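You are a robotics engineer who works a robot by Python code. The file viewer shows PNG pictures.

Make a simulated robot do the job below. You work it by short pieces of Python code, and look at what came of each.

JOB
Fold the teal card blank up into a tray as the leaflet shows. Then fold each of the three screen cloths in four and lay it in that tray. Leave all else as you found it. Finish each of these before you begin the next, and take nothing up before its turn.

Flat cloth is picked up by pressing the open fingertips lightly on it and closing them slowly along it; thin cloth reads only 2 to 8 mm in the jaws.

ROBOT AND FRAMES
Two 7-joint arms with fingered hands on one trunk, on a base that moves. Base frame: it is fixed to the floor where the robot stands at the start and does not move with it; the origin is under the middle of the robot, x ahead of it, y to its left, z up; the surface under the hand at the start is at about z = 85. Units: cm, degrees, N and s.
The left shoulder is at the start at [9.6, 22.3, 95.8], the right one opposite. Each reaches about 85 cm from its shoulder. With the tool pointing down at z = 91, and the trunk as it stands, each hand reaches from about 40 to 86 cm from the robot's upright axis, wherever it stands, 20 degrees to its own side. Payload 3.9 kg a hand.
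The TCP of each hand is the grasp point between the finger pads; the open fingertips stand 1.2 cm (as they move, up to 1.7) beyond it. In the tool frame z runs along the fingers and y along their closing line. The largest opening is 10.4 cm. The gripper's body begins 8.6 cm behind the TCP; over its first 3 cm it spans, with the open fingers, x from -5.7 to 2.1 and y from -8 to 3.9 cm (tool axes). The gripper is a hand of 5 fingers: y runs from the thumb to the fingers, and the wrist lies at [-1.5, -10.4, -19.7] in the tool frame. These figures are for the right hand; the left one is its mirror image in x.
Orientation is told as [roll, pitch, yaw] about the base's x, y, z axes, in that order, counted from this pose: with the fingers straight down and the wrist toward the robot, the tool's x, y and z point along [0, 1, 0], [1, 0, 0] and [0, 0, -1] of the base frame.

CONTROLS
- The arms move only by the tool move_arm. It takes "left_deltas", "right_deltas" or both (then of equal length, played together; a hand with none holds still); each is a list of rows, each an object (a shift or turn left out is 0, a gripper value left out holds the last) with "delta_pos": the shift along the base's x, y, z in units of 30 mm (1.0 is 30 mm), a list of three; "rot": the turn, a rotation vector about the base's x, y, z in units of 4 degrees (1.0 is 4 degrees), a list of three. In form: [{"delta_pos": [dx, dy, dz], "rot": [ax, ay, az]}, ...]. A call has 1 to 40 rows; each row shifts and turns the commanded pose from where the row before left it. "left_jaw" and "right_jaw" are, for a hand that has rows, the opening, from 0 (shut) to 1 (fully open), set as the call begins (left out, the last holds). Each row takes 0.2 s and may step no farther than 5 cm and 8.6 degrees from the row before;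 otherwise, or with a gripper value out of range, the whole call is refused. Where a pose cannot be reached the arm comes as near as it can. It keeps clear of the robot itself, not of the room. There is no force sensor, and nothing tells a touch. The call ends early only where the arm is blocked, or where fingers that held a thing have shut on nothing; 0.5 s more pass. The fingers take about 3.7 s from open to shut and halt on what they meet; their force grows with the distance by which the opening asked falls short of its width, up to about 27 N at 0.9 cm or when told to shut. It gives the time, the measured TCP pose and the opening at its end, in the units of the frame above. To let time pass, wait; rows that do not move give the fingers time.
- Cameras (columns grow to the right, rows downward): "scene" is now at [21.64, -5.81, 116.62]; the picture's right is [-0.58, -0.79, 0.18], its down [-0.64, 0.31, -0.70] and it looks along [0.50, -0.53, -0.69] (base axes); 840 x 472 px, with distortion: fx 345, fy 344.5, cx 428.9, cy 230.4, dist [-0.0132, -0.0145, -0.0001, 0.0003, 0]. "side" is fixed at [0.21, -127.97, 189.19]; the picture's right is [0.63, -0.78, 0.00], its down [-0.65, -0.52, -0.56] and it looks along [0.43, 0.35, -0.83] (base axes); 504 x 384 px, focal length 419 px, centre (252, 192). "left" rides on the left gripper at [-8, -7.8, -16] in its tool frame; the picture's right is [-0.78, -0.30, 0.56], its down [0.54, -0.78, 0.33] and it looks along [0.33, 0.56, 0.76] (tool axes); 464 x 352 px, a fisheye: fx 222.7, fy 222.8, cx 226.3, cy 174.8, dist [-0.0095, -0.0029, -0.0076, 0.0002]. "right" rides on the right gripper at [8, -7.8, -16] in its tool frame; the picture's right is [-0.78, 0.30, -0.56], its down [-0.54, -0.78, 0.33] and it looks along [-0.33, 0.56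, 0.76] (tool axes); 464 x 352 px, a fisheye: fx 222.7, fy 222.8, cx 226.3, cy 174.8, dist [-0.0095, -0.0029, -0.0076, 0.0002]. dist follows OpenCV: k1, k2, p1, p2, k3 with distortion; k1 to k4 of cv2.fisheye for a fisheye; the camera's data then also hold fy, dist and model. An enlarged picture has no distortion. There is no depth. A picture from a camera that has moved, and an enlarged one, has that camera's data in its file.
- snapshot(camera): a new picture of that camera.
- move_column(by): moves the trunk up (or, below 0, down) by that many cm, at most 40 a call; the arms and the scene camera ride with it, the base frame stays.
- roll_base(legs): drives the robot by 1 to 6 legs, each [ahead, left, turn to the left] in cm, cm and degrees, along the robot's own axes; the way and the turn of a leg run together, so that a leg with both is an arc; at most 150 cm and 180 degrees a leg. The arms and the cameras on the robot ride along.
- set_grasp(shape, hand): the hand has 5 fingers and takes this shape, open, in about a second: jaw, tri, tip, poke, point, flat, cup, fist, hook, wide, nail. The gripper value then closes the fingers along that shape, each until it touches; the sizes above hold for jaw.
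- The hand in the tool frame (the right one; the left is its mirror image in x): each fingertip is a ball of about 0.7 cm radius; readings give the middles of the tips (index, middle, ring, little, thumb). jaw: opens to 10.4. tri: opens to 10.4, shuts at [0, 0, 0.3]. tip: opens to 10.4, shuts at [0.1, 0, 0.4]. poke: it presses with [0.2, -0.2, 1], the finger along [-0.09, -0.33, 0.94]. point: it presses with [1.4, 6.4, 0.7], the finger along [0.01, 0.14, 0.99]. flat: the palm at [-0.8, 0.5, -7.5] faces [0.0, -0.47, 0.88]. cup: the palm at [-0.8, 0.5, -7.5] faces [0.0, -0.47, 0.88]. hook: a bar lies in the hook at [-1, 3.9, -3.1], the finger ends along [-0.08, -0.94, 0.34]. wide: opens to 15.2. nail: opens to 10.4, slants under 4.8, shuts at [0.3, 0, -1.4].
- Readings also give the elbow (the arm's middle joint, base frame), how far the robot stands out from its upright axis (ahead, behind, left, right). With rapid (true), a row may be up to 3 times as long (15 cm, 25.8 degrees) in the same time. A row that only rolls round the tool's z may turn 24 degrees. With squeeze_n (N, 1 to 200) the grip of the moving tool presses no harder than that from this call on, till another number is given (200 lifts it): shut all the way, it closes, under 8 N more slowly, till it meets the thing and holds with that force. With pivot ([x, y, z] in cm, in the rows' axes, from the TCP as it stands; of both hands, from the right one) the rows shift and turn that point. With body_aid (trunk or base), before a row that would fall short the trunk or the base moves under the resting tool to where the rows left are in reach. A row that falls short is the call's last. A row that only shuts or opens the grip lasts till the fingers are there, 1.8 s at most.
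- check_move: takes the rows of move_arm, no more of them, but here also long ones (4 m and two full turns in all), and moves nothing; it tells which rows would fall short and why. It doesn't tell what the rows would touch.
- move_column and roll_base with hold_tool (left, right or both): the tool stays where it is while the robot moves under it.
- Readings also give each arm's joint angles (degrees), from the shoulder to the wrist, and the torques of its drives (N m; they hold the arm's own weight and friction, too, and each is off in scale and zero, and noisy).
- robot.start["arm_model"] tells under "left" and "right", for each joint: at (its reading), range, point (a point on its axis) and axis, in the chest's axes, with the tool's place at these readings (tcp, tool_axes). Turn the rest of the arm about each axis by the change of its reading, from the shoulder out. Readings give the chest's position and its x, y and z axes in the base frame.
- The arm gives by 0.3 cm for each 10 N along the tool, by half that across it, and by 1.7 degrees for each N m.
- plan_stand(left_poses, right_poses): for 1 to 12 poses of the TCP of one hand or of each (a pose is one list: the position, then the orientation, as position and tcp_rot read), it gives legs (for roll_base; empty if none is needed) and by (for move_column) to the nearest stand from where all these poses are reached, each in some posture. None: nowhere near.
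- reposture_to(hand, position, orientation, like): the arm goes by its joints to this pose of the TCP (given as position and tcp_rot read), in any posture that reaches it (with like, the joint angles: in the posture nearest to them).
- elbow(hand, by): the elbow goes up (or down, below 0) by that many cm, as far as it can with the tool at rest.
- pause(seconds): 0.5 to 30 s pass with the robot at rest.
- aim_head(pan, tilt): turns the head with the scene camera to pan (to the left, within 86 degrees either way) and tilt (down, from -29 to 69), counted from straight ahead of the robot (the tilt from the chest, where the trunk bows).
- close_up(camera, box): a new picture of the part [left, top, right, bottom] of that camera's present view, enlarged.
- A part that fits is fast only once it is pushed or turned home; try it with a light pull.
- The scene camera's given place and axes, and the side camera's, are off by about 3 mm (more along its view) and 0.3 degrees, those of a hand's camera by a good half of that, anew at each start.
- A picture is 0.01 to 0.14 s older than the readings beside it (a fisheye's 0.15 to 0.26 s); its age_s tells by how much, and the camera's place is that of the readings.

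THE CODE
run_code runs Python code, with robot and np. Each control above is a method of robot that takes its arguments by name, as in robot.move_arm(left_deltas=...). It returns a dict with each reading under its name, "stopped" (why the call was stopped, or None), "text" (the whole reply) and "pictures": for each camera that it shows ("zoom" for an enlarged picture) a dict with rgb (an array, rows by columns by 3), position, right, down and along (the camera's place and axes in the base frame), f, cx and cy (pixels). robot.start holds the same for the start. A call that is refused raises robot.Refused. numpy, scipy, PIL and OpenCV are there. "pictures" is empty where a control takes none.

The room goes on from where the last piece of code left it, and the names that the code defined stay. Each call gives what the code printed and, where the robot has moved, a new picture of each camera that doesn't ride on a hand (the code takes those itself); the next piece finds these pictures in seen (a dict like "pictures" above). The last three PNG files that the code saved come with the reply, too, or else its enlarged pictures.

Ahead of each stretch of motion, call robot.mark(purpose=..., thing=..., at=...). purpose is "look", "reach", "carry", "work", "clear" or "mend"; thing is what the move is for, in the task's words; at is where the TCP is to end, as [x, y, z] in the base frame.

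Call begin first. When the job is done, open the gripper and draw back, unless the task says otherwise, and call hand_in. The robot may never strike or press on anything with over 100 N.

Request:
begin()

```text
The code runs in /workdir/runs/start0.
time: 0.0
left_position: [50.08, -5.05, 102.99]
left_tcp_rot: [0.0, 0.2, -0.1]
left_width: 10.37
left_shape: jaw
left_fingertips: [[-0.61, 5.81, 0.28], [1.1, 5.86, 0.36], [2.76, 6.03, -0.02], [4.34, 5.72, -1.83], [0.01, -5.83, 0.18]]
left_joint angles: [143.0, 9.5, -81.8, 88.8, 88.5, -97.8, 79.1]
left_joint torques: [16.99, 2.27, 7.46, -2.26, -0.47, 0.35, 0.13]
left_elbow: [36.0, 25.8, 114.9]
right_position: [21.45, -58.2, 99.6]
right_tcp_rot: [0.2, 0.1, -0.1]
right_width: 10.37
right_shape: jaw
right_fingertips: [[0.54, 5.82, 0.32], [-1.08, 5.93, 0.4], [-2.83, 5.92, -0.02], [-4.36, 5.73, -1.92], [-0.02, -5.83, 0.19]]
right_joint angles: [98.8, 129.3, -42.6, 98.6, 118.0, -94.0, -17.8]
right_joint torques: [-3.87, 2.16, 5.25, -1.29, 0.22, 0.79, 0.05]
right_elbow: [-9.7, -48.5, 100.2]
trunk travel left (down, up): [-9.7, 29.4]
robot x, y, heading: [0.01, -0.0, 0.1]
stands out: [58.0, 45.0, 32.0, 64.0]
chest position: [5.82, -0.23, 96.91]
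chest axes: [[0.9533, 0.0007, -0.3021], [0.0, 1.0, 0.0023], [0.3021, -0.0022, 0.9533]]
head pan, tilt: [-37.8, 30.5]
at 0 s; pictures: scene, side
```

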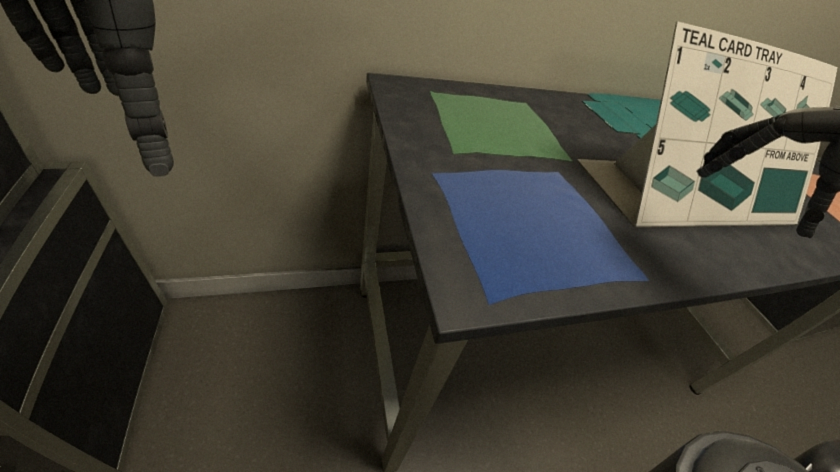

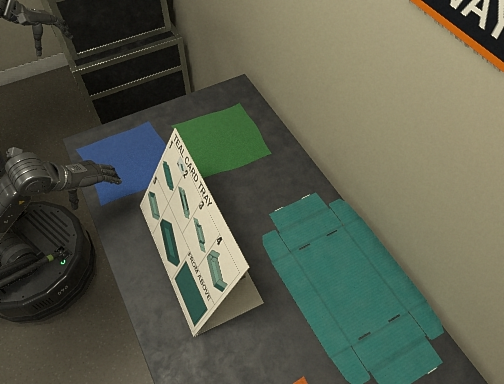

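```python
print(robot.start.keys())
for k,v in robot.start['pictures'].items():
    print(k,{a:b for a,b in v.items() if a!='rgb'})
print(robot.start['arm_model'])
from PIL import Image
def save(p,name):
    Image.fromarray(np.asarray(p['rgb']).astype(np.uint8)).save(name)
r=robot.close_up(camera='scene',box=[630,10,840,240]); save(r['pictures']['zoom'],'a.png'); print(r['text'])
r=robot.close_up(camera='side',box=[240,180,460,384]); save(r['pictures']['zoom'],'b.png'); zb=r['pictures']['zoom']
print({a:b for a,b in zb.items() if a!='rgb'}, zb['rgb'].shape)
r=robot.close_up(camera='side',box=[120,120,280,340]); save(r['pictures']['zoom'],'c.png')
```

```text
dict_keys(['stopped', 'text', 'time', 'left_position', 'left_tcp_rot', 'left_width', 'left_shape', 'left_fingertips', 'left_joint angles', 'left_joint torques', 'left_elbow', 'right_position', 'right_tcp_rot', 'right_width', 'right_shape', 'right_fingertips', 'right_joint angles', 'right_joint torques', 'right_elbow', 'trunk travel left (down, up)', 'robot x, y, heading', 'stands out', 'chest position', 'chest axes', 'head pan, tilt', 'pictures', 'arm_model'])
scene {'position': array([ 21.64,  -5.81, 116.62]), 'right': array([-0.5847, -0.7902,  0.1835]), 'down': array([-0.6424,  0.313 , -0.6995]), 'along': array([ 0.4953, -0.5269, -0.6907]), 'f': 345.0, 'cx': 428.9, 'cy': 230.4, 'fy': 344.5, 'dist': array([-0.0132, -0.0145, -0.0001,  0.0003,  0.    ]), 'model': 'radial', 'age_s': 0.024}
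right {'position': array([ 13.84, -50.19, 115.68]), 'right': array([ 0.2963, -0.7784,  0.5535]), 'down': array([-0.7785, -0.5325, -0.3321]), 'along': array([ 0.5532, -0.3326, -0.7638]), 'f': 222.7, 'cx': 226.3, 'cy': 174.8, 'fy': 222.8, 'dist': array([-0.0095, -0.0029, -0.0076,  0.0002]), 'model': 'fisheye', 'age_s': 0.176}
left {'position': array([ 42.52, -13.09, 119.02]), 'right': array([-0.2994, -0.7756, -0.5557]), 'down': array([-0.777 ,  0.5362, -0.3299]), 'along': array([ 0.5539,  0.333 , -0.7631]), 'f': 222.7, 'cx': 226.3, 'cy': 174.8, 'fy': 222.8, 'dist': array([-0.0095, -0.0029, -0.0076,  0.0002]), 'model': 'fisheye', 'age_s': 0.185}
side {'position': array([   0.21, -127.97,  189.19]), 'right': array([ 0.6255, -0.7802,  0.    ]), 'down': array([-0.6478, -0.5194, -0.5573]), 'along': array([ 0.4348,  0.3486, -0.8303]), 'f': 418.8, 'cx': 252.0, 'cy': 192.0, 'age_s': 0.028}
{'left': {'at': [143.01, 9.54, -81.76, 88.82, 88.45, -97.81, 79.05], 'range': [[-66.0, 170.0], [-23.0, 147.0], [-147.0, 147.0], [2.0, 144.0], [-164.0, 164.0], [-115.0, 115.0], [-172.0, 172.0]], 'point': [[3.92, 15.58, 0.01], [3.92, 22.53, -0.01], [9.75, 24.17, 7.73], [23.31, 26.05, 26.24], [24.45, 17.02, 30.09], [24.36, -2.96, 34.93], [28.83, -2.99, 31.74]], 'axis': [[-0.0007, -1.0, 0.0022], [-0.7992, 0.0019, 0.601], [-0.5928, -0.167, -0.7878], [0.8052, -0.1432, -0.5755], [0.0045, 0.9718, -0.2356], [-0.5711, -0.1909, -0.7984], [-0.8139, 0.0047, 0.581]], 'slides': [False, False, False, False, False, False, False], 'tcp': [40.24, -4.57, 19.26], 'tool_axes': [[0.0032, 1.0, -0.0036], [0.9538, -0.002, 0.3003], [0.3003, -0.0044, -0.9538]]}, 'right': {'at': [98.76, 129.25, -42.55, 98.63, 118.01, -94.02, -17.82], 'range': [[-66.0, 170.0], [-23.0, 147.0], [-147.0, 147.0], [2.0, 144.0], [-164.0, 164.0], [-115.0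, 115.0], [-172.0, 172.0]], 'point': [[3.89, -15.13, 0.08], [3.89, -22.08, 0.09], [-2.26, -29.69, -0.84], [-15.8, -48.29, -1.41], [-12.14, -52.91, 6.53], [-1.99, -59.19, 23.27], [2.49, -59.2, 20.08]], 'axis': [[-0.0007, -1.0, 0.0022], [0.1531, -0.0023, -0.9882], [-0.6258, -0.7741, -0.0952], [-0.6669, 0.4679, 0.5799], [0.4937, -0.3054, 0.8142], [-0.1794, -0.9519, -0.2483], [0.8141, -0.002, -0.5807]], 'slides': [False, False, False, False, False, False, False], 'tcp': [13.91, -57.73, 7.6], 'tool_axes': [[0.0018, 1.0, -0.0009], [0.9537, -0.0014, 0.3008], [0.3008, -0.0014, -0.9537]]}}
1.85 times; it has an f, cx and cy of its own
{'position': array([   0.21, -127.97,  189.19]), 'right': array([ 0.6255, -0.7802,  0.    ]), 'down': array([-0.6478, -0.5194, -0.5573]), 'along': array([ 0.4348,  0.3486, -0.8303]), 'f': 788.3, 'cx': 67.5, 'cy': 22.6, 'age_s': 0.028} (384, 504, 3)
at 0 s; pictures: a.png, b.png, c.png
```

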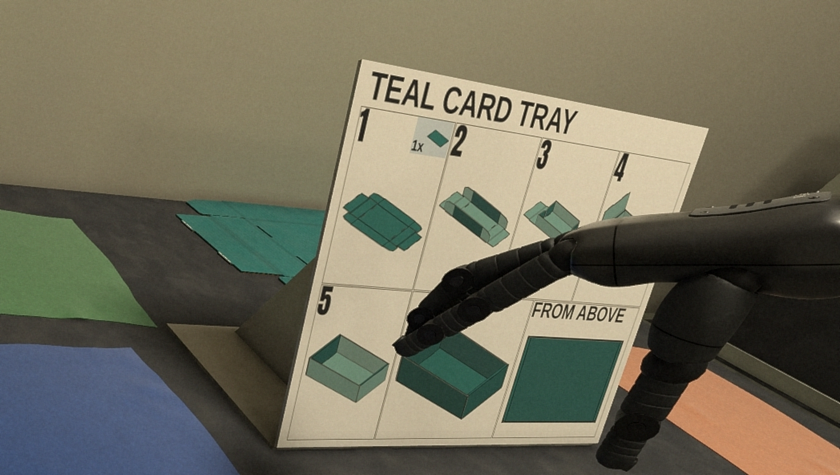

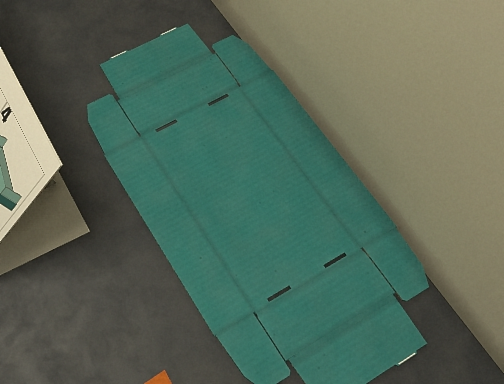

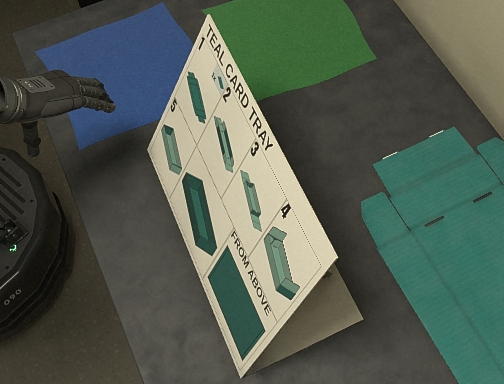

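```python
import cv2
from scipy.spatial.transform import Rotation as Rot
def proj(p,P):
    P=np.atleast_2d(np.array(P,float)); d=P-p['position']
    c=np.stack([d@p['right'],d@p['down'],d@p['along']],1)
    K=np.array([[p['f'],0,p['cx']],[0,p.get('fy',p['f']),p['cy']],[0,0,1.]])
    m=p.get('model')
    if m=='fisheye':
        uv,_=cv2.fisheye.projectPoints(c.reshape(-1,1,3),np.zeros(3),np.zeros(3),K,np.array(p['dist']))
    else:
        uv,_=cv2.projectPoints(c.reshape(-1,1,3),np.zeros(3),np.zeros(3),K,np.array(p['dist']) if m else np.zeros(5))
    return uv.reshape(-1,2)
def ray(p,uv):
    uv=np.atleast_2d(np.array(uv,float))
    K=np.array([[p['f'],0,p['cx']],[0,p.get('fy',p['f']),p['cy']],[0,0,1.]])
    m=p.get('model')
    if m=='fisheye': n=cv2.fisheye.undistortPoints(uv.reshape(-1,1,2),K,np.array(p['dist'])).reshape(-1,2)
    else: n=cv2.undistortPoints(uv.reshape(-1,1,2),K,np.array(p['dist']) if m else np.zeros(5)).reshape(-1,2)
    d=n[:,:1]*p['right']+n[:,1:]*p['down']+p['along']
    return d/np.linalg.norm(d,axis=1,keepdims=True)
def onz(p,uv,z):
    d=ray(p,uv); t=(z-p['position'][2])/d[:,2]
    return p['position']+d*t[:,None]
def tri(obs):
    A=np.zeros((3,3));b=np.zeros(3)
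    for p,uv in obs:
        d=ray(p,uv)[0];M=np.eye(3)-np.outer(d,d);A+=M;b+=M@p['position']
    X=np.linalg.solve(A,b)
    return X,[np.linalg.norm(np.cross(X-p['position'],ray(p,uv)[0])) for p,uv in obs]
np.set_printoptions(precision=2,suppress=True,linewidth=160)
S=robot.start['pictures']
def up(p,name,s=2):
    im=Image.fromarray(np.asarray(p['rgb']).astype(np.uint8)); im.resize((int(im.width*s),int(im.height*s)),Image.LANCZOS).save(name)
up(S['right'],'a.png')
r=robot.close_up(camera='scene',box=[660,40,830,140]); save(r['pictures']['zoom'],'b.png')
r=robot.close_up(camera='side',box=[175,180,255,300]); up(r['pictures']['zoom'],'c.png')
print(tri([(S['scene'],(367,73)),(S['side'],(244,74))]))
print(tri([(S['scene'],(437,335)),(S['side'],(64,139))]))
print(tri([(S['scene'],(679,22)),(S['side'],(176,127))]))
print(tri([(S['scene'],(431,92)),(S['side'],(240,103))]))
print(tri([(S['scene'],(490,303)),(S['side'],(76,150))]))
```

```text
(array([ 94.43, -48.59,  84.09]), [np.float64(0.22417847511392255), np.float64(0.22417847511386538)])
(array([ 32.46, -22.22,  83.98]), [np.float64(0.4090817739927708), np.float64(0.4090817739927754)])
(array([ 43.99, -68.36, 111.11]), [np.float64(0.4534068802393673), np.float64(0.4534068802393409)])
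(array([ 81.14, -57.62,  84.69]), [np.float64(0.3939129710866624), np.float64(0.39391297108664114)])
(array([ 31.99, -29.68,  84.66]), [np.float64(0.18484960078083654), np.float64(0.18484960078083898)])
at 0 s; pictures: a.png, b.png, c.png
```

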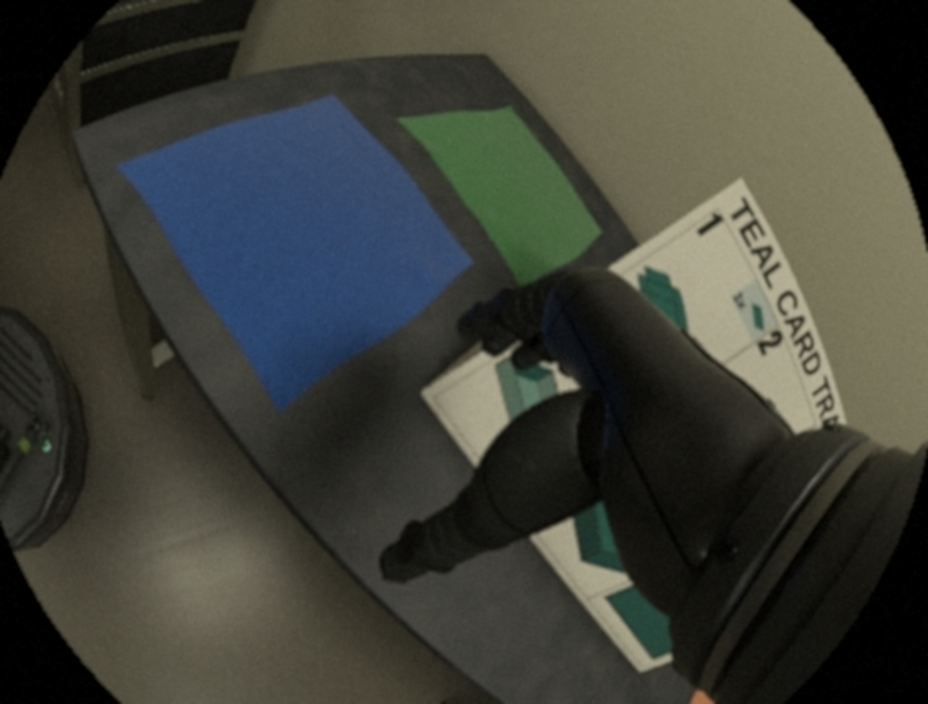

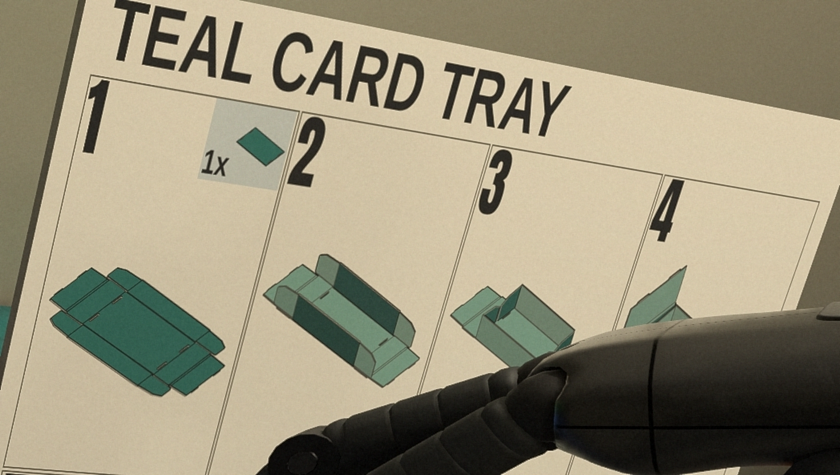

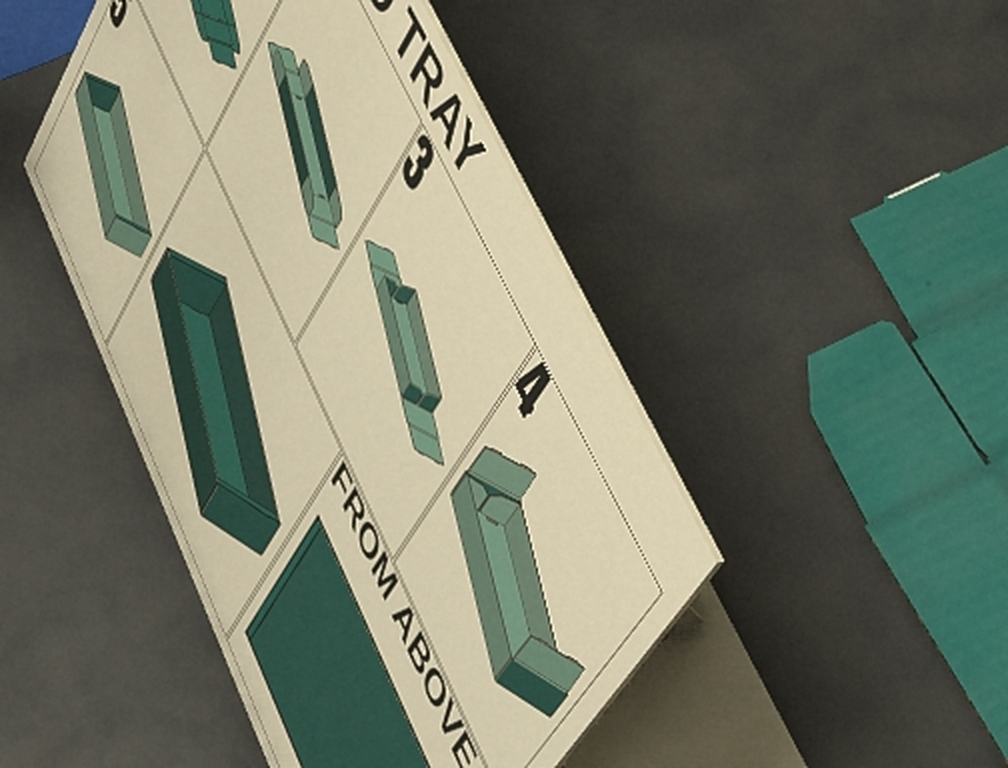

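```python
def ortho(p,x0,x1,y0,y1,z,s=8,grid=10,frame=None):
    # picture: up = +x, left = +y ; frame=(origin xy, angle deg)
    xs=np.arange(x1,x0,-1/s); ys=np.arange(y1,y0,-1/s)
    X,Y=np.meshgrid(xs,ys,indexing='ij')
    if frame is not None:
        o,a=frame; a=np.radians(a)
        XX=o[0]+X*np.cos(a)-Y*np.sin(a); YY=o[1]+X*np.sin(a)+Y*np.cos(a)
    else: XX,YY=X,Y
    P=np.stack([XX.ravel(),YY.ravel(),np.full(X.size,z)],1)
    d=P-p['position']; c=np.stack([d@p['right'],d@p['down'],d@p['along']],1)
    zz=np.maximum(c[:,2],1e-3); a_=c[:,0]/zz;b_=c[:,1]/zz; r2=a_*a_+b_*b_
    m=p.get('model'); ok=c[:,2]>0.1
    if m=='fisheye':
        r=np.sqrt(r2)+1e-9; th=np.arctan(r); k=p['dist']; td=th*(1+k[0]*th**2+k[1]*th**4+k[2]*th**6+k[3]*th**8); a_=a_*td/r;b_=b_*td/r
    elif m:
        k=p['dist']; f=1+k[0]*r2+k[1]*r2*r2; ok&=r2<2.6
        a_,b_=a_*f+2*k[2]*a_*b_+k[3]*(r2+2*a_*a_), b_*f+k[2]*(r2+2*b_*b_)+2*k[3]*a_*b_
    u=np.where(ok,p['f']*a_+p['cx'],-9).reshape(X.shape).astype(np.float32); v=np.where(ok,p.get('fy',p['f'])*b_+p['cy'],-9).reshape(X.shape).astype(np.float32)
    im=cv2.remap(np.ascontiguousarray(p['rgb']).astype(np.uint8),u,v,cv2.INTER_CUBIC)
    if grid:
        ov=im.copy()
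        for gx in np.arange(np.ceil(x0/grid)*grid,x1,grid):
            r=int(round((x1-gx)*s)); cv2.line(ov,(0,r),(im.shape[1],r),(255,255,0),1); cv2.putText(im,'%g'%gx,(2,r-2),0,0.45,(255,255,255),1); cv2.putText(ov,'%g'%gx,(2,r-2),0,0.45,(255,255,255),1)
        for gy in np.arange(np.ceil(y0/grid)*grid,y1,grid):
            c=int(round((y1-gy)*s)); cv2.line(ov,(c,0),(c,im.shape[0]),(255,255,0),1); cv2.putText(im,'%g'%gy,(c+2,12),0,0.45,(255,255,255),1); cv2.putText(ov,'%g'%gy,(c+2,12),0,0.45,(255,255,255),1)
        im=cv2.addWeighted(im,0.75,ov,0.25,0)
    return im
def sv(im,name): Image.fromarray(im).save(name)
sv(ortho(S['side'],-30,110,-180,10,84.8,s=6),'a.png')
sv(ortho(S['scene'],-30,110,-180,10,84.8,s=6),'b.png')
up(S['left'],'c.png')
```

```text
at 0 s; pictures: a.png, b.png, c.png
```

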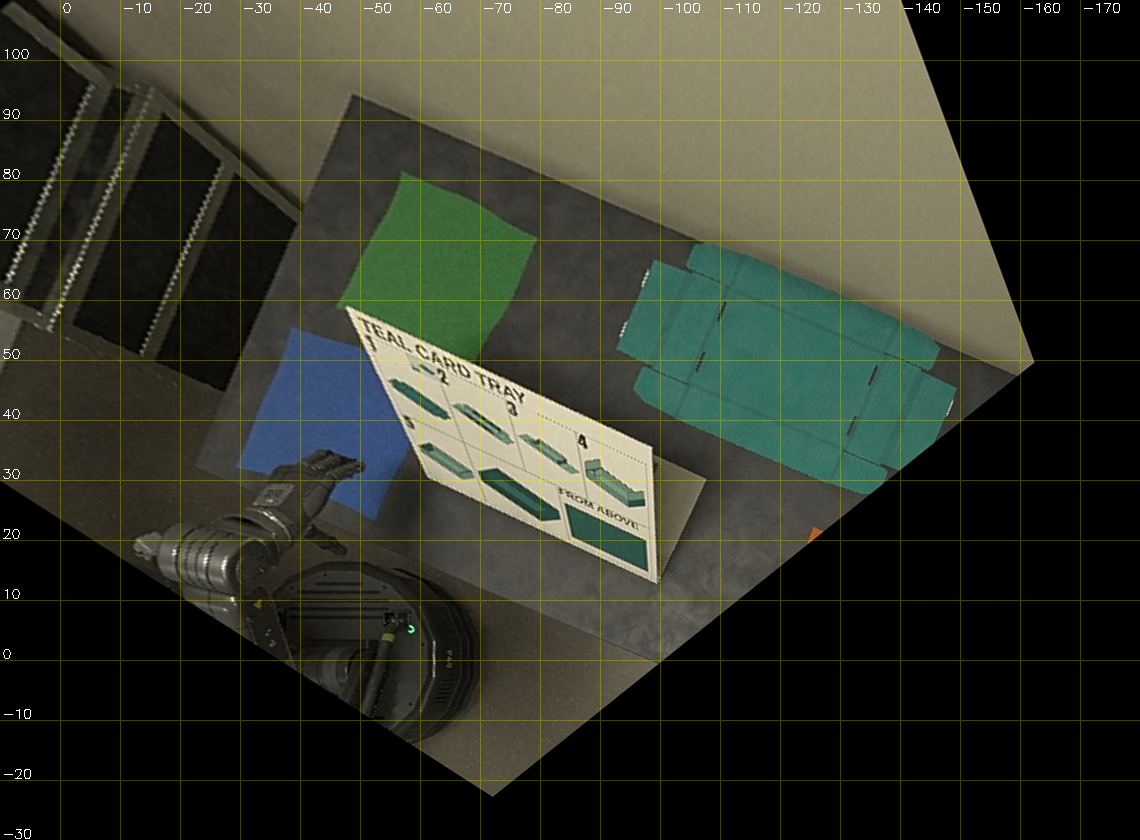

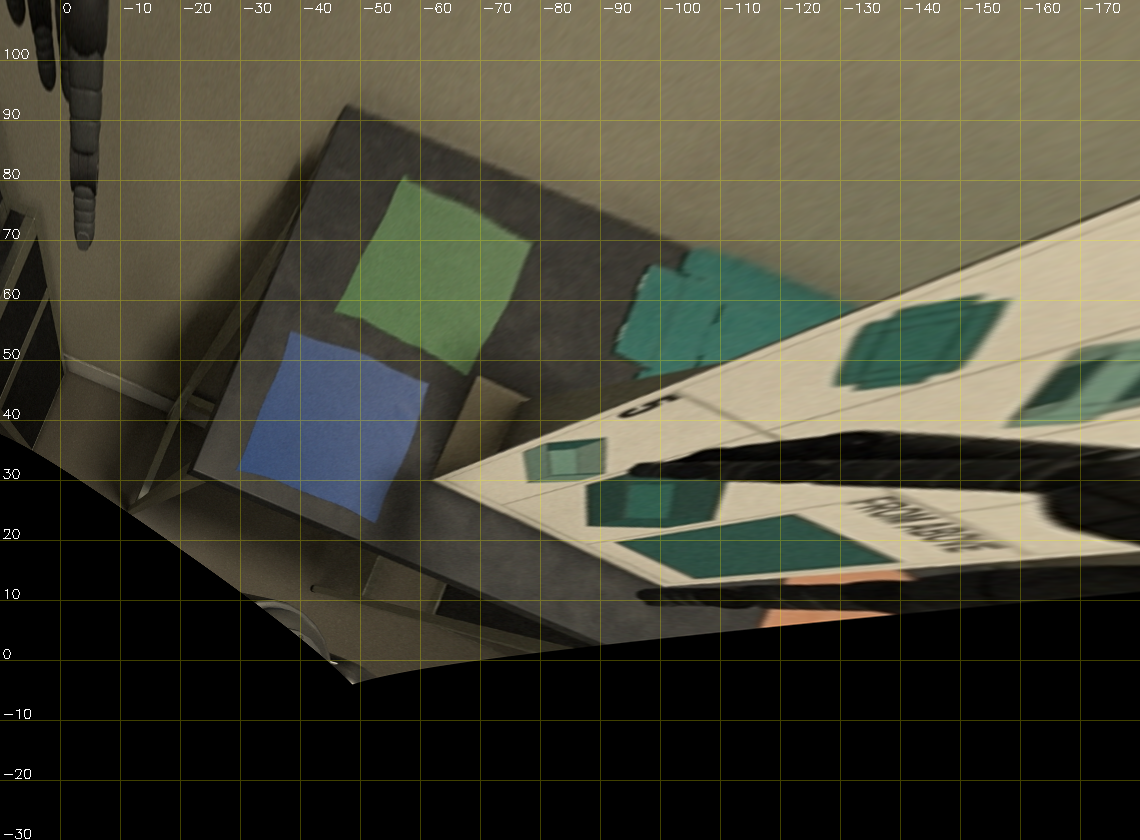

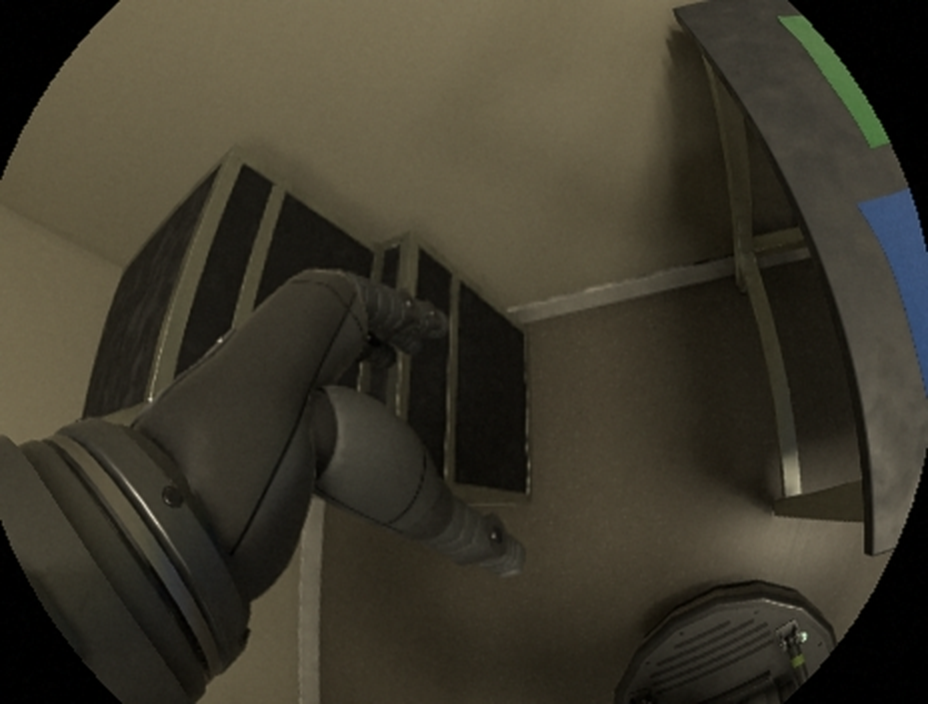

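```python
robot.mark(purpose='look',thing='the way to the teal card blank',at=[21.45,-58.2,99.6])
r=robot.aim_head(pan=-86,tilt=30); print(r['text'])
TF=((32.3,-22.3),-23.06)
sv(ortho(S['side'],-50,80,-150,20,84.8,s=6,frame=TF),'a.png')
```

```text
time: 1.6
left_position: [50.05, -5.05, 102.99]
left_tcp_rot: [0.1, 0.2, -0.1]
left_width: 10.37
left_shape: jaw
left_fingertips: [[-0.61, 5.81, 0.28], [1.1, 5.86, 0.36], [2.76, 6.03, -0.02], [4.34, 5.72, -1.83], [0.01, -5.83, 0.18]]
left_joint angles: [143.0, 9.5, -81.7, 88.8, 88.5, -97.9, 79.0]
left_joint torques: [17.22, 2.45, 7.41, -2.08, -0.51, 0.38, 0.13]
left_elbow: [36.0, 25.8, 114.9]
right_position: [21.42, -58.18, 99.62]
right_tcp_rot: [0.2, 0.2, -0.1]
right_width: 10.37
right_shape: jaw
right_fingertips: [[0.54, 5.82, 0.32], [-1.08, 5.93, 0.4], [-2.83, 5.92, -0.02], [-4.36, 5.73, -1.92], [-0.02, -5.83, 0.19]]
right_joint angles: [98.7, 129.3, -42.5, 98.6, 118.1, -94.1, -17.8]
right_joint torques: [-3.89, 2.4, 5.2, -1.31, 0.23, 0.78, 0.08]
right_elbow: [-9.7, -48.5, 100.2]
trunk travel left (down, up): [-9.7, 29.4]
robot x, y, heading: [0.01, -0.0, 0.1]
stands out: [58.0, 45.0, 32.0, 64.0]
chest position: [5.81, -0.23, 96.91]
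chest axes: [[0.9533, 0.0007, -0.3021], [0.0, 1.0, 0.0024], [0.3021, -0.0023, 0.9533]]
head pan, tilt: [-85.9, 30.0]
at 2 s; pictures: scene, side, a.png
```

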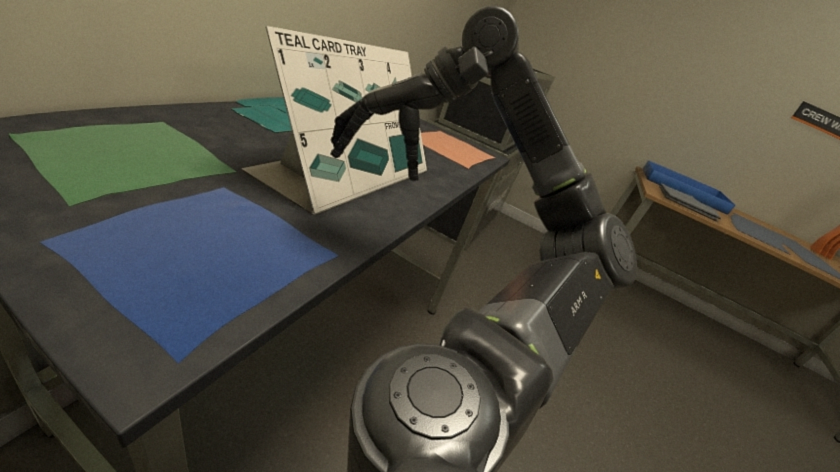

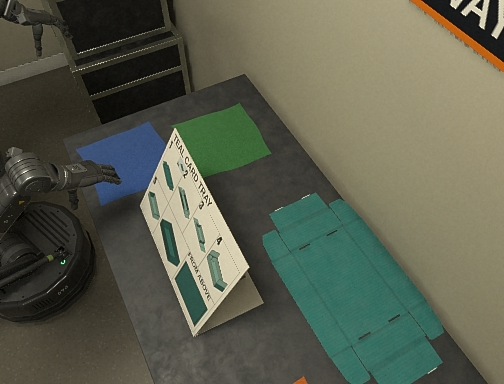

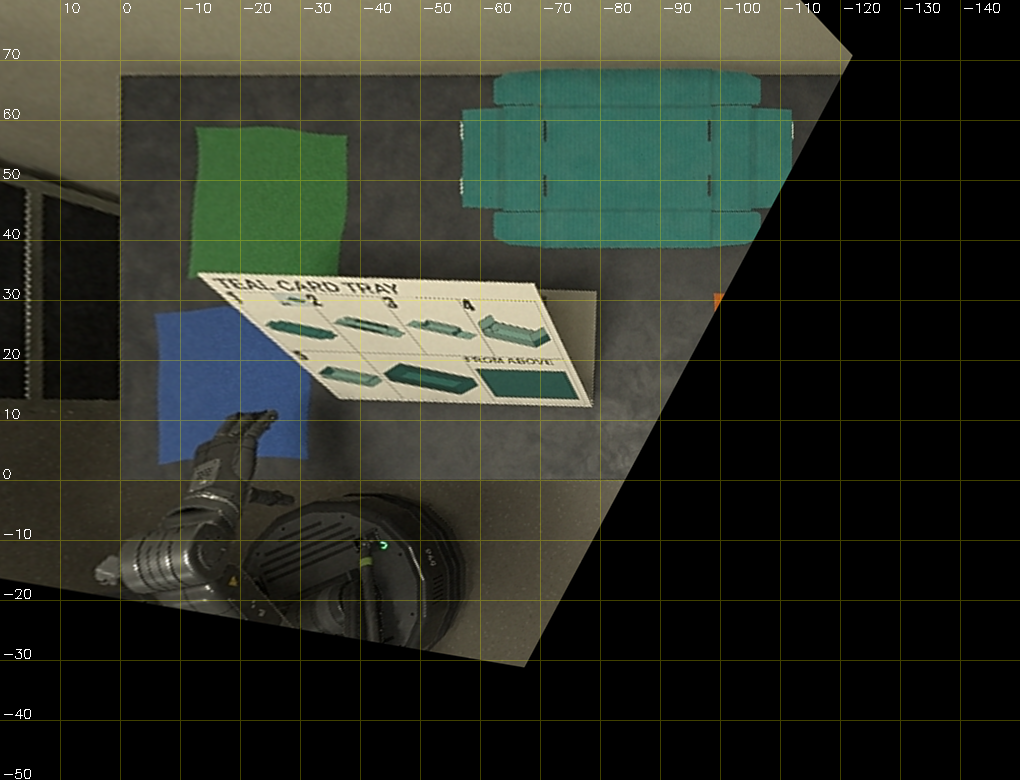

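```python
S1=dict(seen)
sv(ortho(S1['scene'],-200,80,-260,40,0,s=3,frame=TF,grid=20),'a.png')
sv(ortho(S1['scene'],-30,80,-180,10,84.8,s=5,frame=TF,grid=10),'b.png')
r=robot.close_up(camera='scene',box=[380,40,600,320]); save(r['pictures']['zoom'],'c.png')
```

```text
at 2 s; pictures: a.png, b.png, c.png
```

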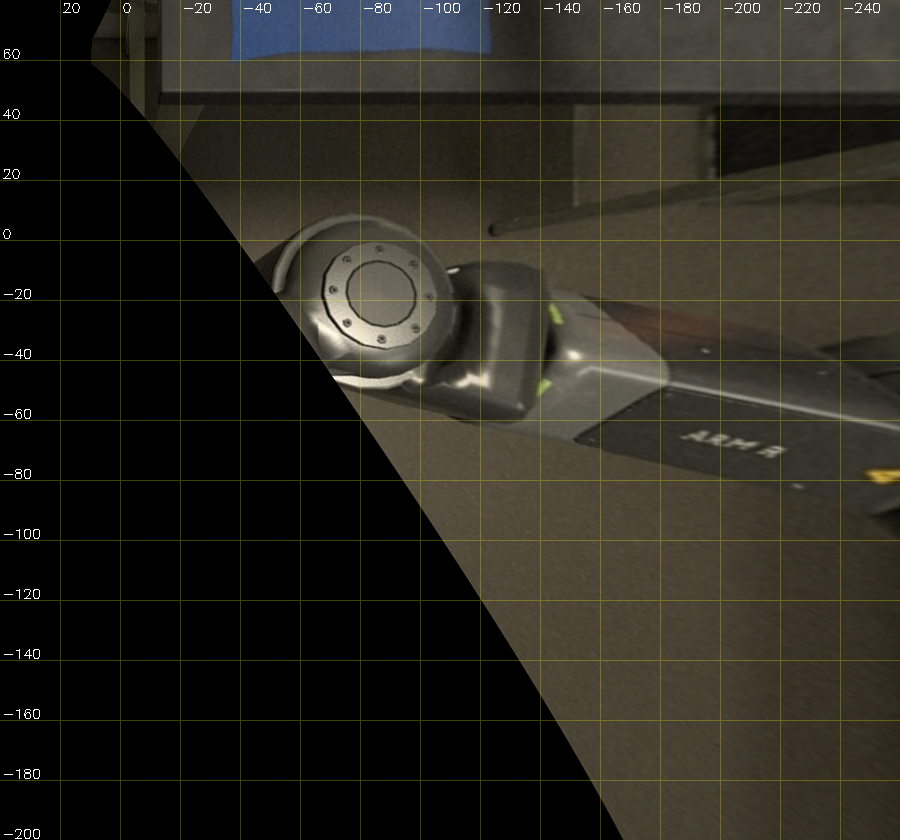

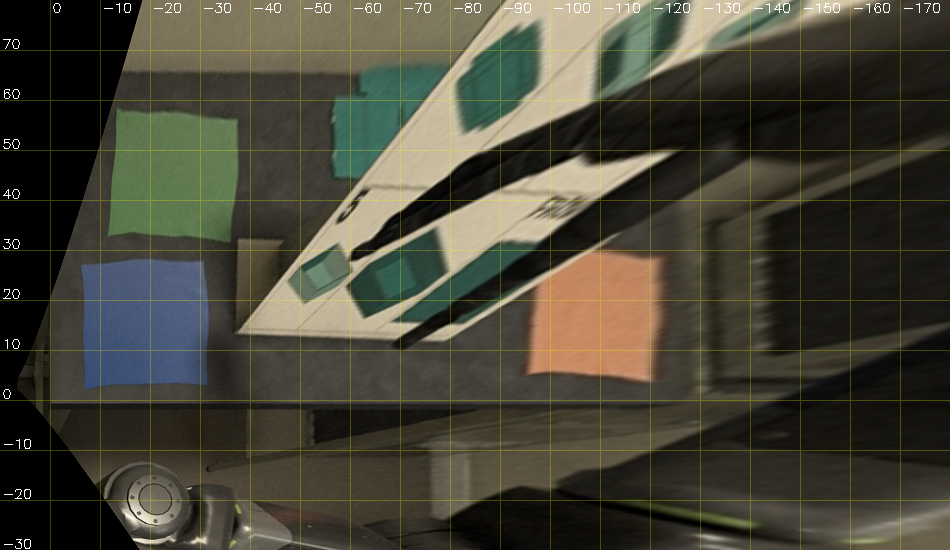

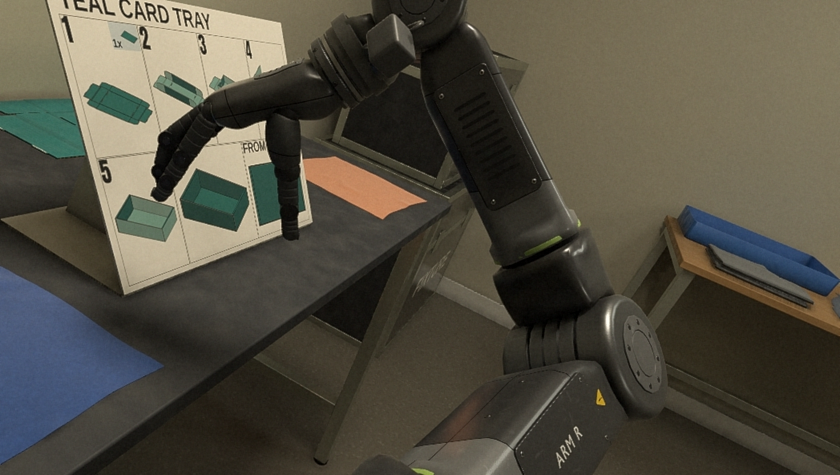

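```python
r=robot.close_up(camera='side',box=[255,188,365,272]); zA=r['pictures']['zoom']; up(zA,'a.png')
r=robot.close_up(camera='side',box=[330,294,450,384]); zB=r['pictures']['zoom']; up(zB,'b.png')
r=robot.close_up(camera='scene',box=[215,80,315,140]); zC=r['pictures']['zoom']; save(zC,'c.png')
```

```text
at 2 s; pictures: a.png, b.png, c.png
```

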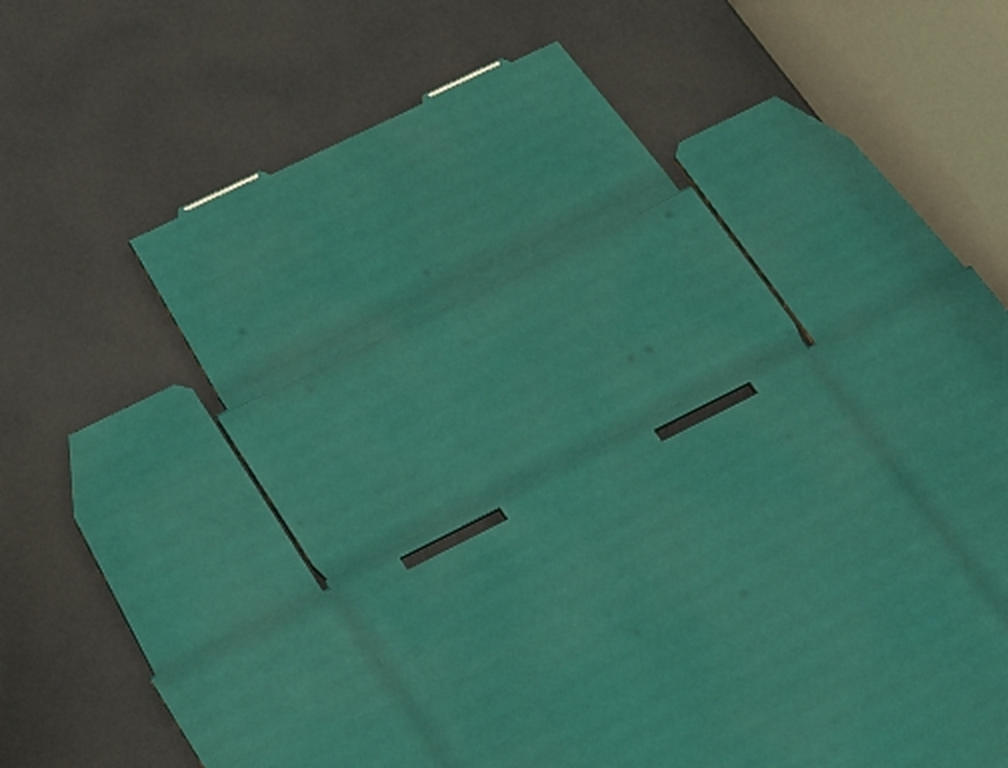

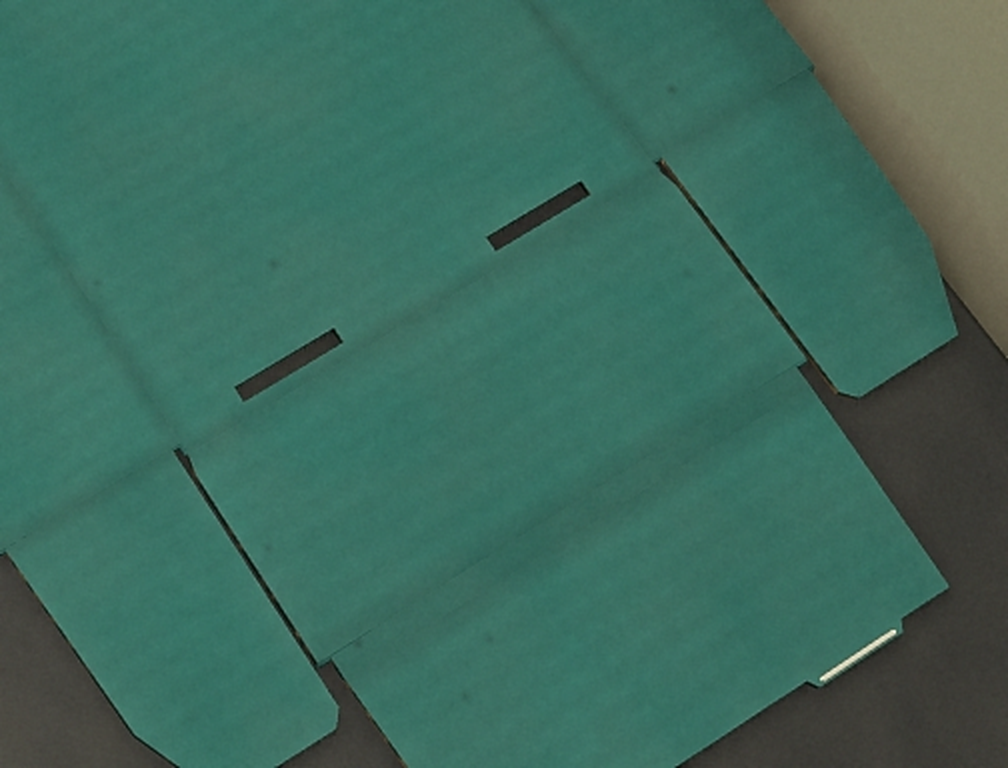

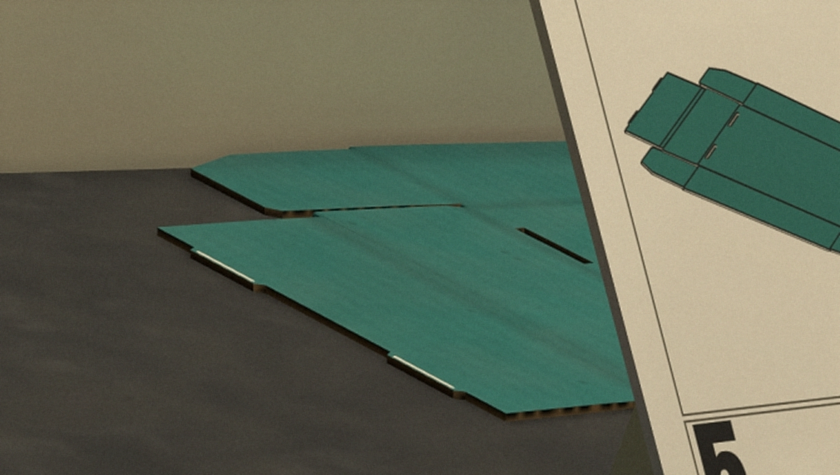

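```python
TA=np.radians(-23.06); TO=np.array([32.3,-22.3,0])
RT=Rot.from_euler('z',TA).as_matrix()
def T2B(p): return np.array(p,float)@RT.T+TO
def B2T(p): return (np.array(p,float)-TO)@RT
R0=np.array([[0,1,0],[1,0,0],[0,0,-1.]]).T
def rpy2R(r): return Rot.from_euler('xyz',r,degrees=True).as_matrix()@R0
def R2rpy(R): return Rot.from_matrix(R@R0.T).as_euler('xyz',degrees=True)
AM=robot.start['arm_model']
def fk(h,q,full=False):
    m=AM[h]; R=np.eye(3); t=np.zeros(3); pts=[];axs=[]
    for i in range(7):
        a=np.array(m['axis'][i]);a=a/np.linalg.norm(a);p=np.array(m['point'][i])
        pts.append(R@p+t); axs.append(R@a)
        Ri=Rot.from_rotvec(a*np.radians(q[i]-m['at'][i])).as_matrix()
        t=R@(p-Ri@p)+t; R=R@Ri
    P=R@np.array(m['tcp'])+t; Rt=R@np.array(m['tool_axes']).T
    return (P,Rt,np.array(pts),np.array(axs)) if full else (P,Rt)
st=robot.start
for h in ('left','right'):
    P,R,pts,axs=fk(h,st[h+'_joint angles'],True)
    C=np.array(st['chest axes']).T; cp=np.array(st['chest position'])
    print(h,C@P+cp,R2rpy(C@R)); print(pts@C.T+cp); print(np.linalg.norm(pts[3]-pts[1]),np.linalg.norm(pts[5]-pts[3]))
def pose(pT,rpy): return list(map(float,T2B(pT)))+[rpy[0],rpy[1],rpy[2]-23.06]
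for L,Rr in [([pose([53,-84,86],[0,0,0])],[pose([68,-90,86],[0,0,0])]),([pose([53,-60,86],[0,0,0]),pose([53,-84,86],[0,0,0])],[pose([68,-90,86],[0,0,0]),pose([53,-112,86],[0,0,0])])]:
    r=robot.plan_stand(left_poses=L,right_poses=Rr); print(r['text'])
# wall position from the skirting board
print(B2T(onz(S['scene'],[(165,297),(355,283),(160,281),(355,270)],0)))
print(B2T(onz(S['scene'],[(365,296),(390,470)],0)))
print(B2T(tri([(S['scene'],(679,22)),(S['side'],(176,127))])[0]),B2T(tri([(S1['scene'],(408,51)),(S['side'],(250,266))])[0]))
```

```text
left [ 49.99  -4.84 103.06] [-0.12  0.17 -0.08]
[[  9.56  15.35  95.77]
 [  9.55  22.3   95.77]
 [ 17.45  23.92 101.39]
 [ 35.97  25.76 114.94]
 [ 38.23  16.72 118.24]
 [ 39.61  -3.28 122.82]
 [ 42.9   -3.3  118.42]]
32.82415289744592 30.301793430708944
right [ 21.35 -58.    99.81] [ 0.09  0.05 -0.18]
[[  9.55 -15.36  95.78]
 [  9.56 -22.31  95.77]
 [  3.4  -29.91  96.72]
 [ -9.69 -48.51 100.22]
 [ -3.81 -53.16 106.67]
 [ 10.91 -59.5  119.55]
 [ 14.22 -59.5  115.15]]
32.81630986182491 30.308884837295807
legs: [[-7.5, -97.5, 0.0], [0.0, 0.0, -15.0]]
by: 10.0
legs: [[-7.5, -97.5, 0.0], [0.0, 0.0, -15.0]]
by: 10.0
[[67.78 66.15  0.  ]
 [67.61 -0.18  0.  ]
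 [75.07 69.47  0.  ]
 [74.23 -0.74 -0.  ]]
[[60.98 -3.48  0.  ]
 [ 1.8  -4.13  0.  ]]
[ 28.79 -37.8  111.11] [ 27.4  -79.45 111.06]
at 2 s; pictures: scene, side
```

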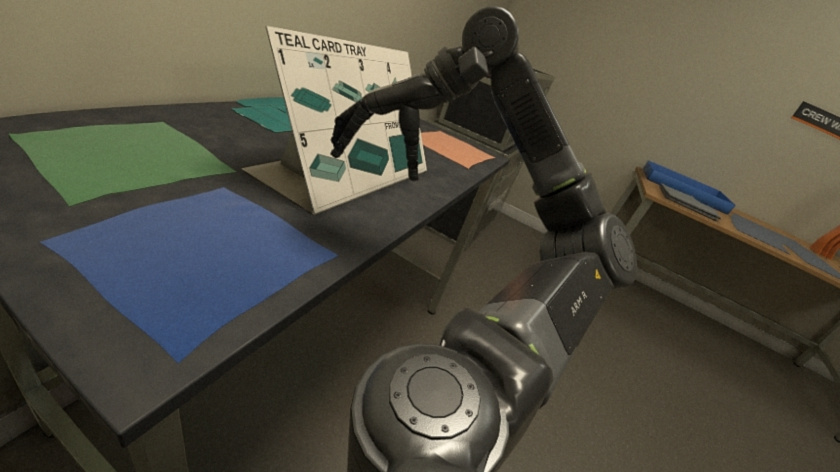

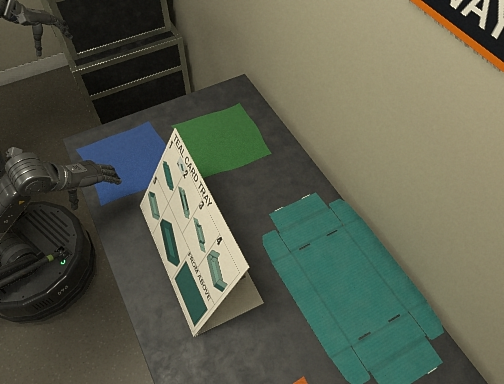

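```python
robot.mark(purpose='reach',thing='teal card blank',at=[50,-5,127])
r=robot.move_column(by=24); print(r['text']); last=r
```

```text
time: 5.1
left_position: [50.02, -5.08, 126.95]
left_tcp_rot: [0.2, 0.3, -0.2]
left_width: 10.37
left_shape: jaw
left_fingertips: [[-0.61, 5.81, 0.28], [1.1, 5.86, 0.36], [2.76, 6.03, -0.02], [4.34, 5.72, -1.83], [0.01, -5.83, 0.18]]
left_joint angles: [105.2, 2.5, -62.7, 75.8, 60.7, -107.7, 63.1]
left_joint torques: [21.48, 1.3, 7.5, 1.01, -0.44, 0.49, 0.09]
left_elbow: [32.9, 22.0, 131.4]
right_position: [21.39, -58.29, 123.57]
right_tcp_rot: [0.4, 0.2, -0.1]
right_width: 10.37
right_shape: jaw
right_fingertips: [[0.54, 5.82, 0.32], [-1.08, 5.93, 0.4], [-2.83, 5.92, -0.02], [-4.36, 5.73, -1.92], [-0.02, -5.83, 0.19]]
right_joint angles: [79.5, 119.1, -45.0, 99.2, 111.2, -87.5, -11.4]
right_joint torques: [-1.46, 2.32, 5.92, -1.33, 0.12, 0.69, 0.11]
right_elbow: [-12.8, -51.6, 126.5]
trunk travel left (down, up): [-33.7, 5.4]
robot x, y, heading: [0.01, -0.0, 0.1]
stands out: [58.0, 34.0, 29.0, 65.0]
chest position: [-2.66, -0.34, 122.28]
chest axes: [[0.9999, 0.0001, -0.012], [0.0, 1.0, 0.0027], [0.012, -0.0027, 0.9999]]
head pan, tilt: [-85.9, 30.0]
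at 5 s; pictures: scene, side
```

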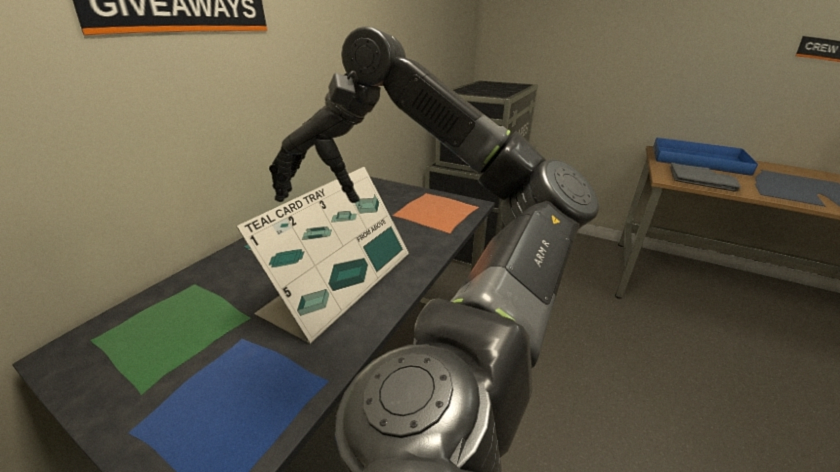

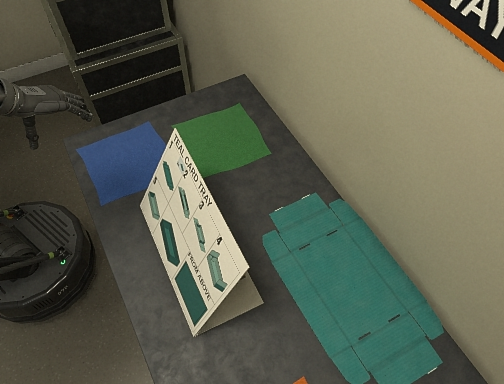

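```python
S2=dict(seen)
r=robot.close_up(camera='scene',box=[230,160,420,300]); save(r['pictures']['zoom'],'a.png')
r=robot.close_up(camera='scene',box=[400,60,640,300]); zD=r['pictures']['zoom']; save(zD,'b.png')
r=robot.snapshot(camera='left'); up(r['pictures']['left'],'c.png')
print(B2T(tri([(S1['scene'],(556,76)),(S2['scene'],(536,85))])[0]))
print(B2T(onz(S2['scene'],[(618,298),(600,237)],0)))
```

```text
[  14.46 -257.01  114.7 ]
[[ -66.97 -205.44    0.  ]
 [ -51.07 -282.06    0.  ]]
at 5 s; pictures: a.png, b.png, c.png
```

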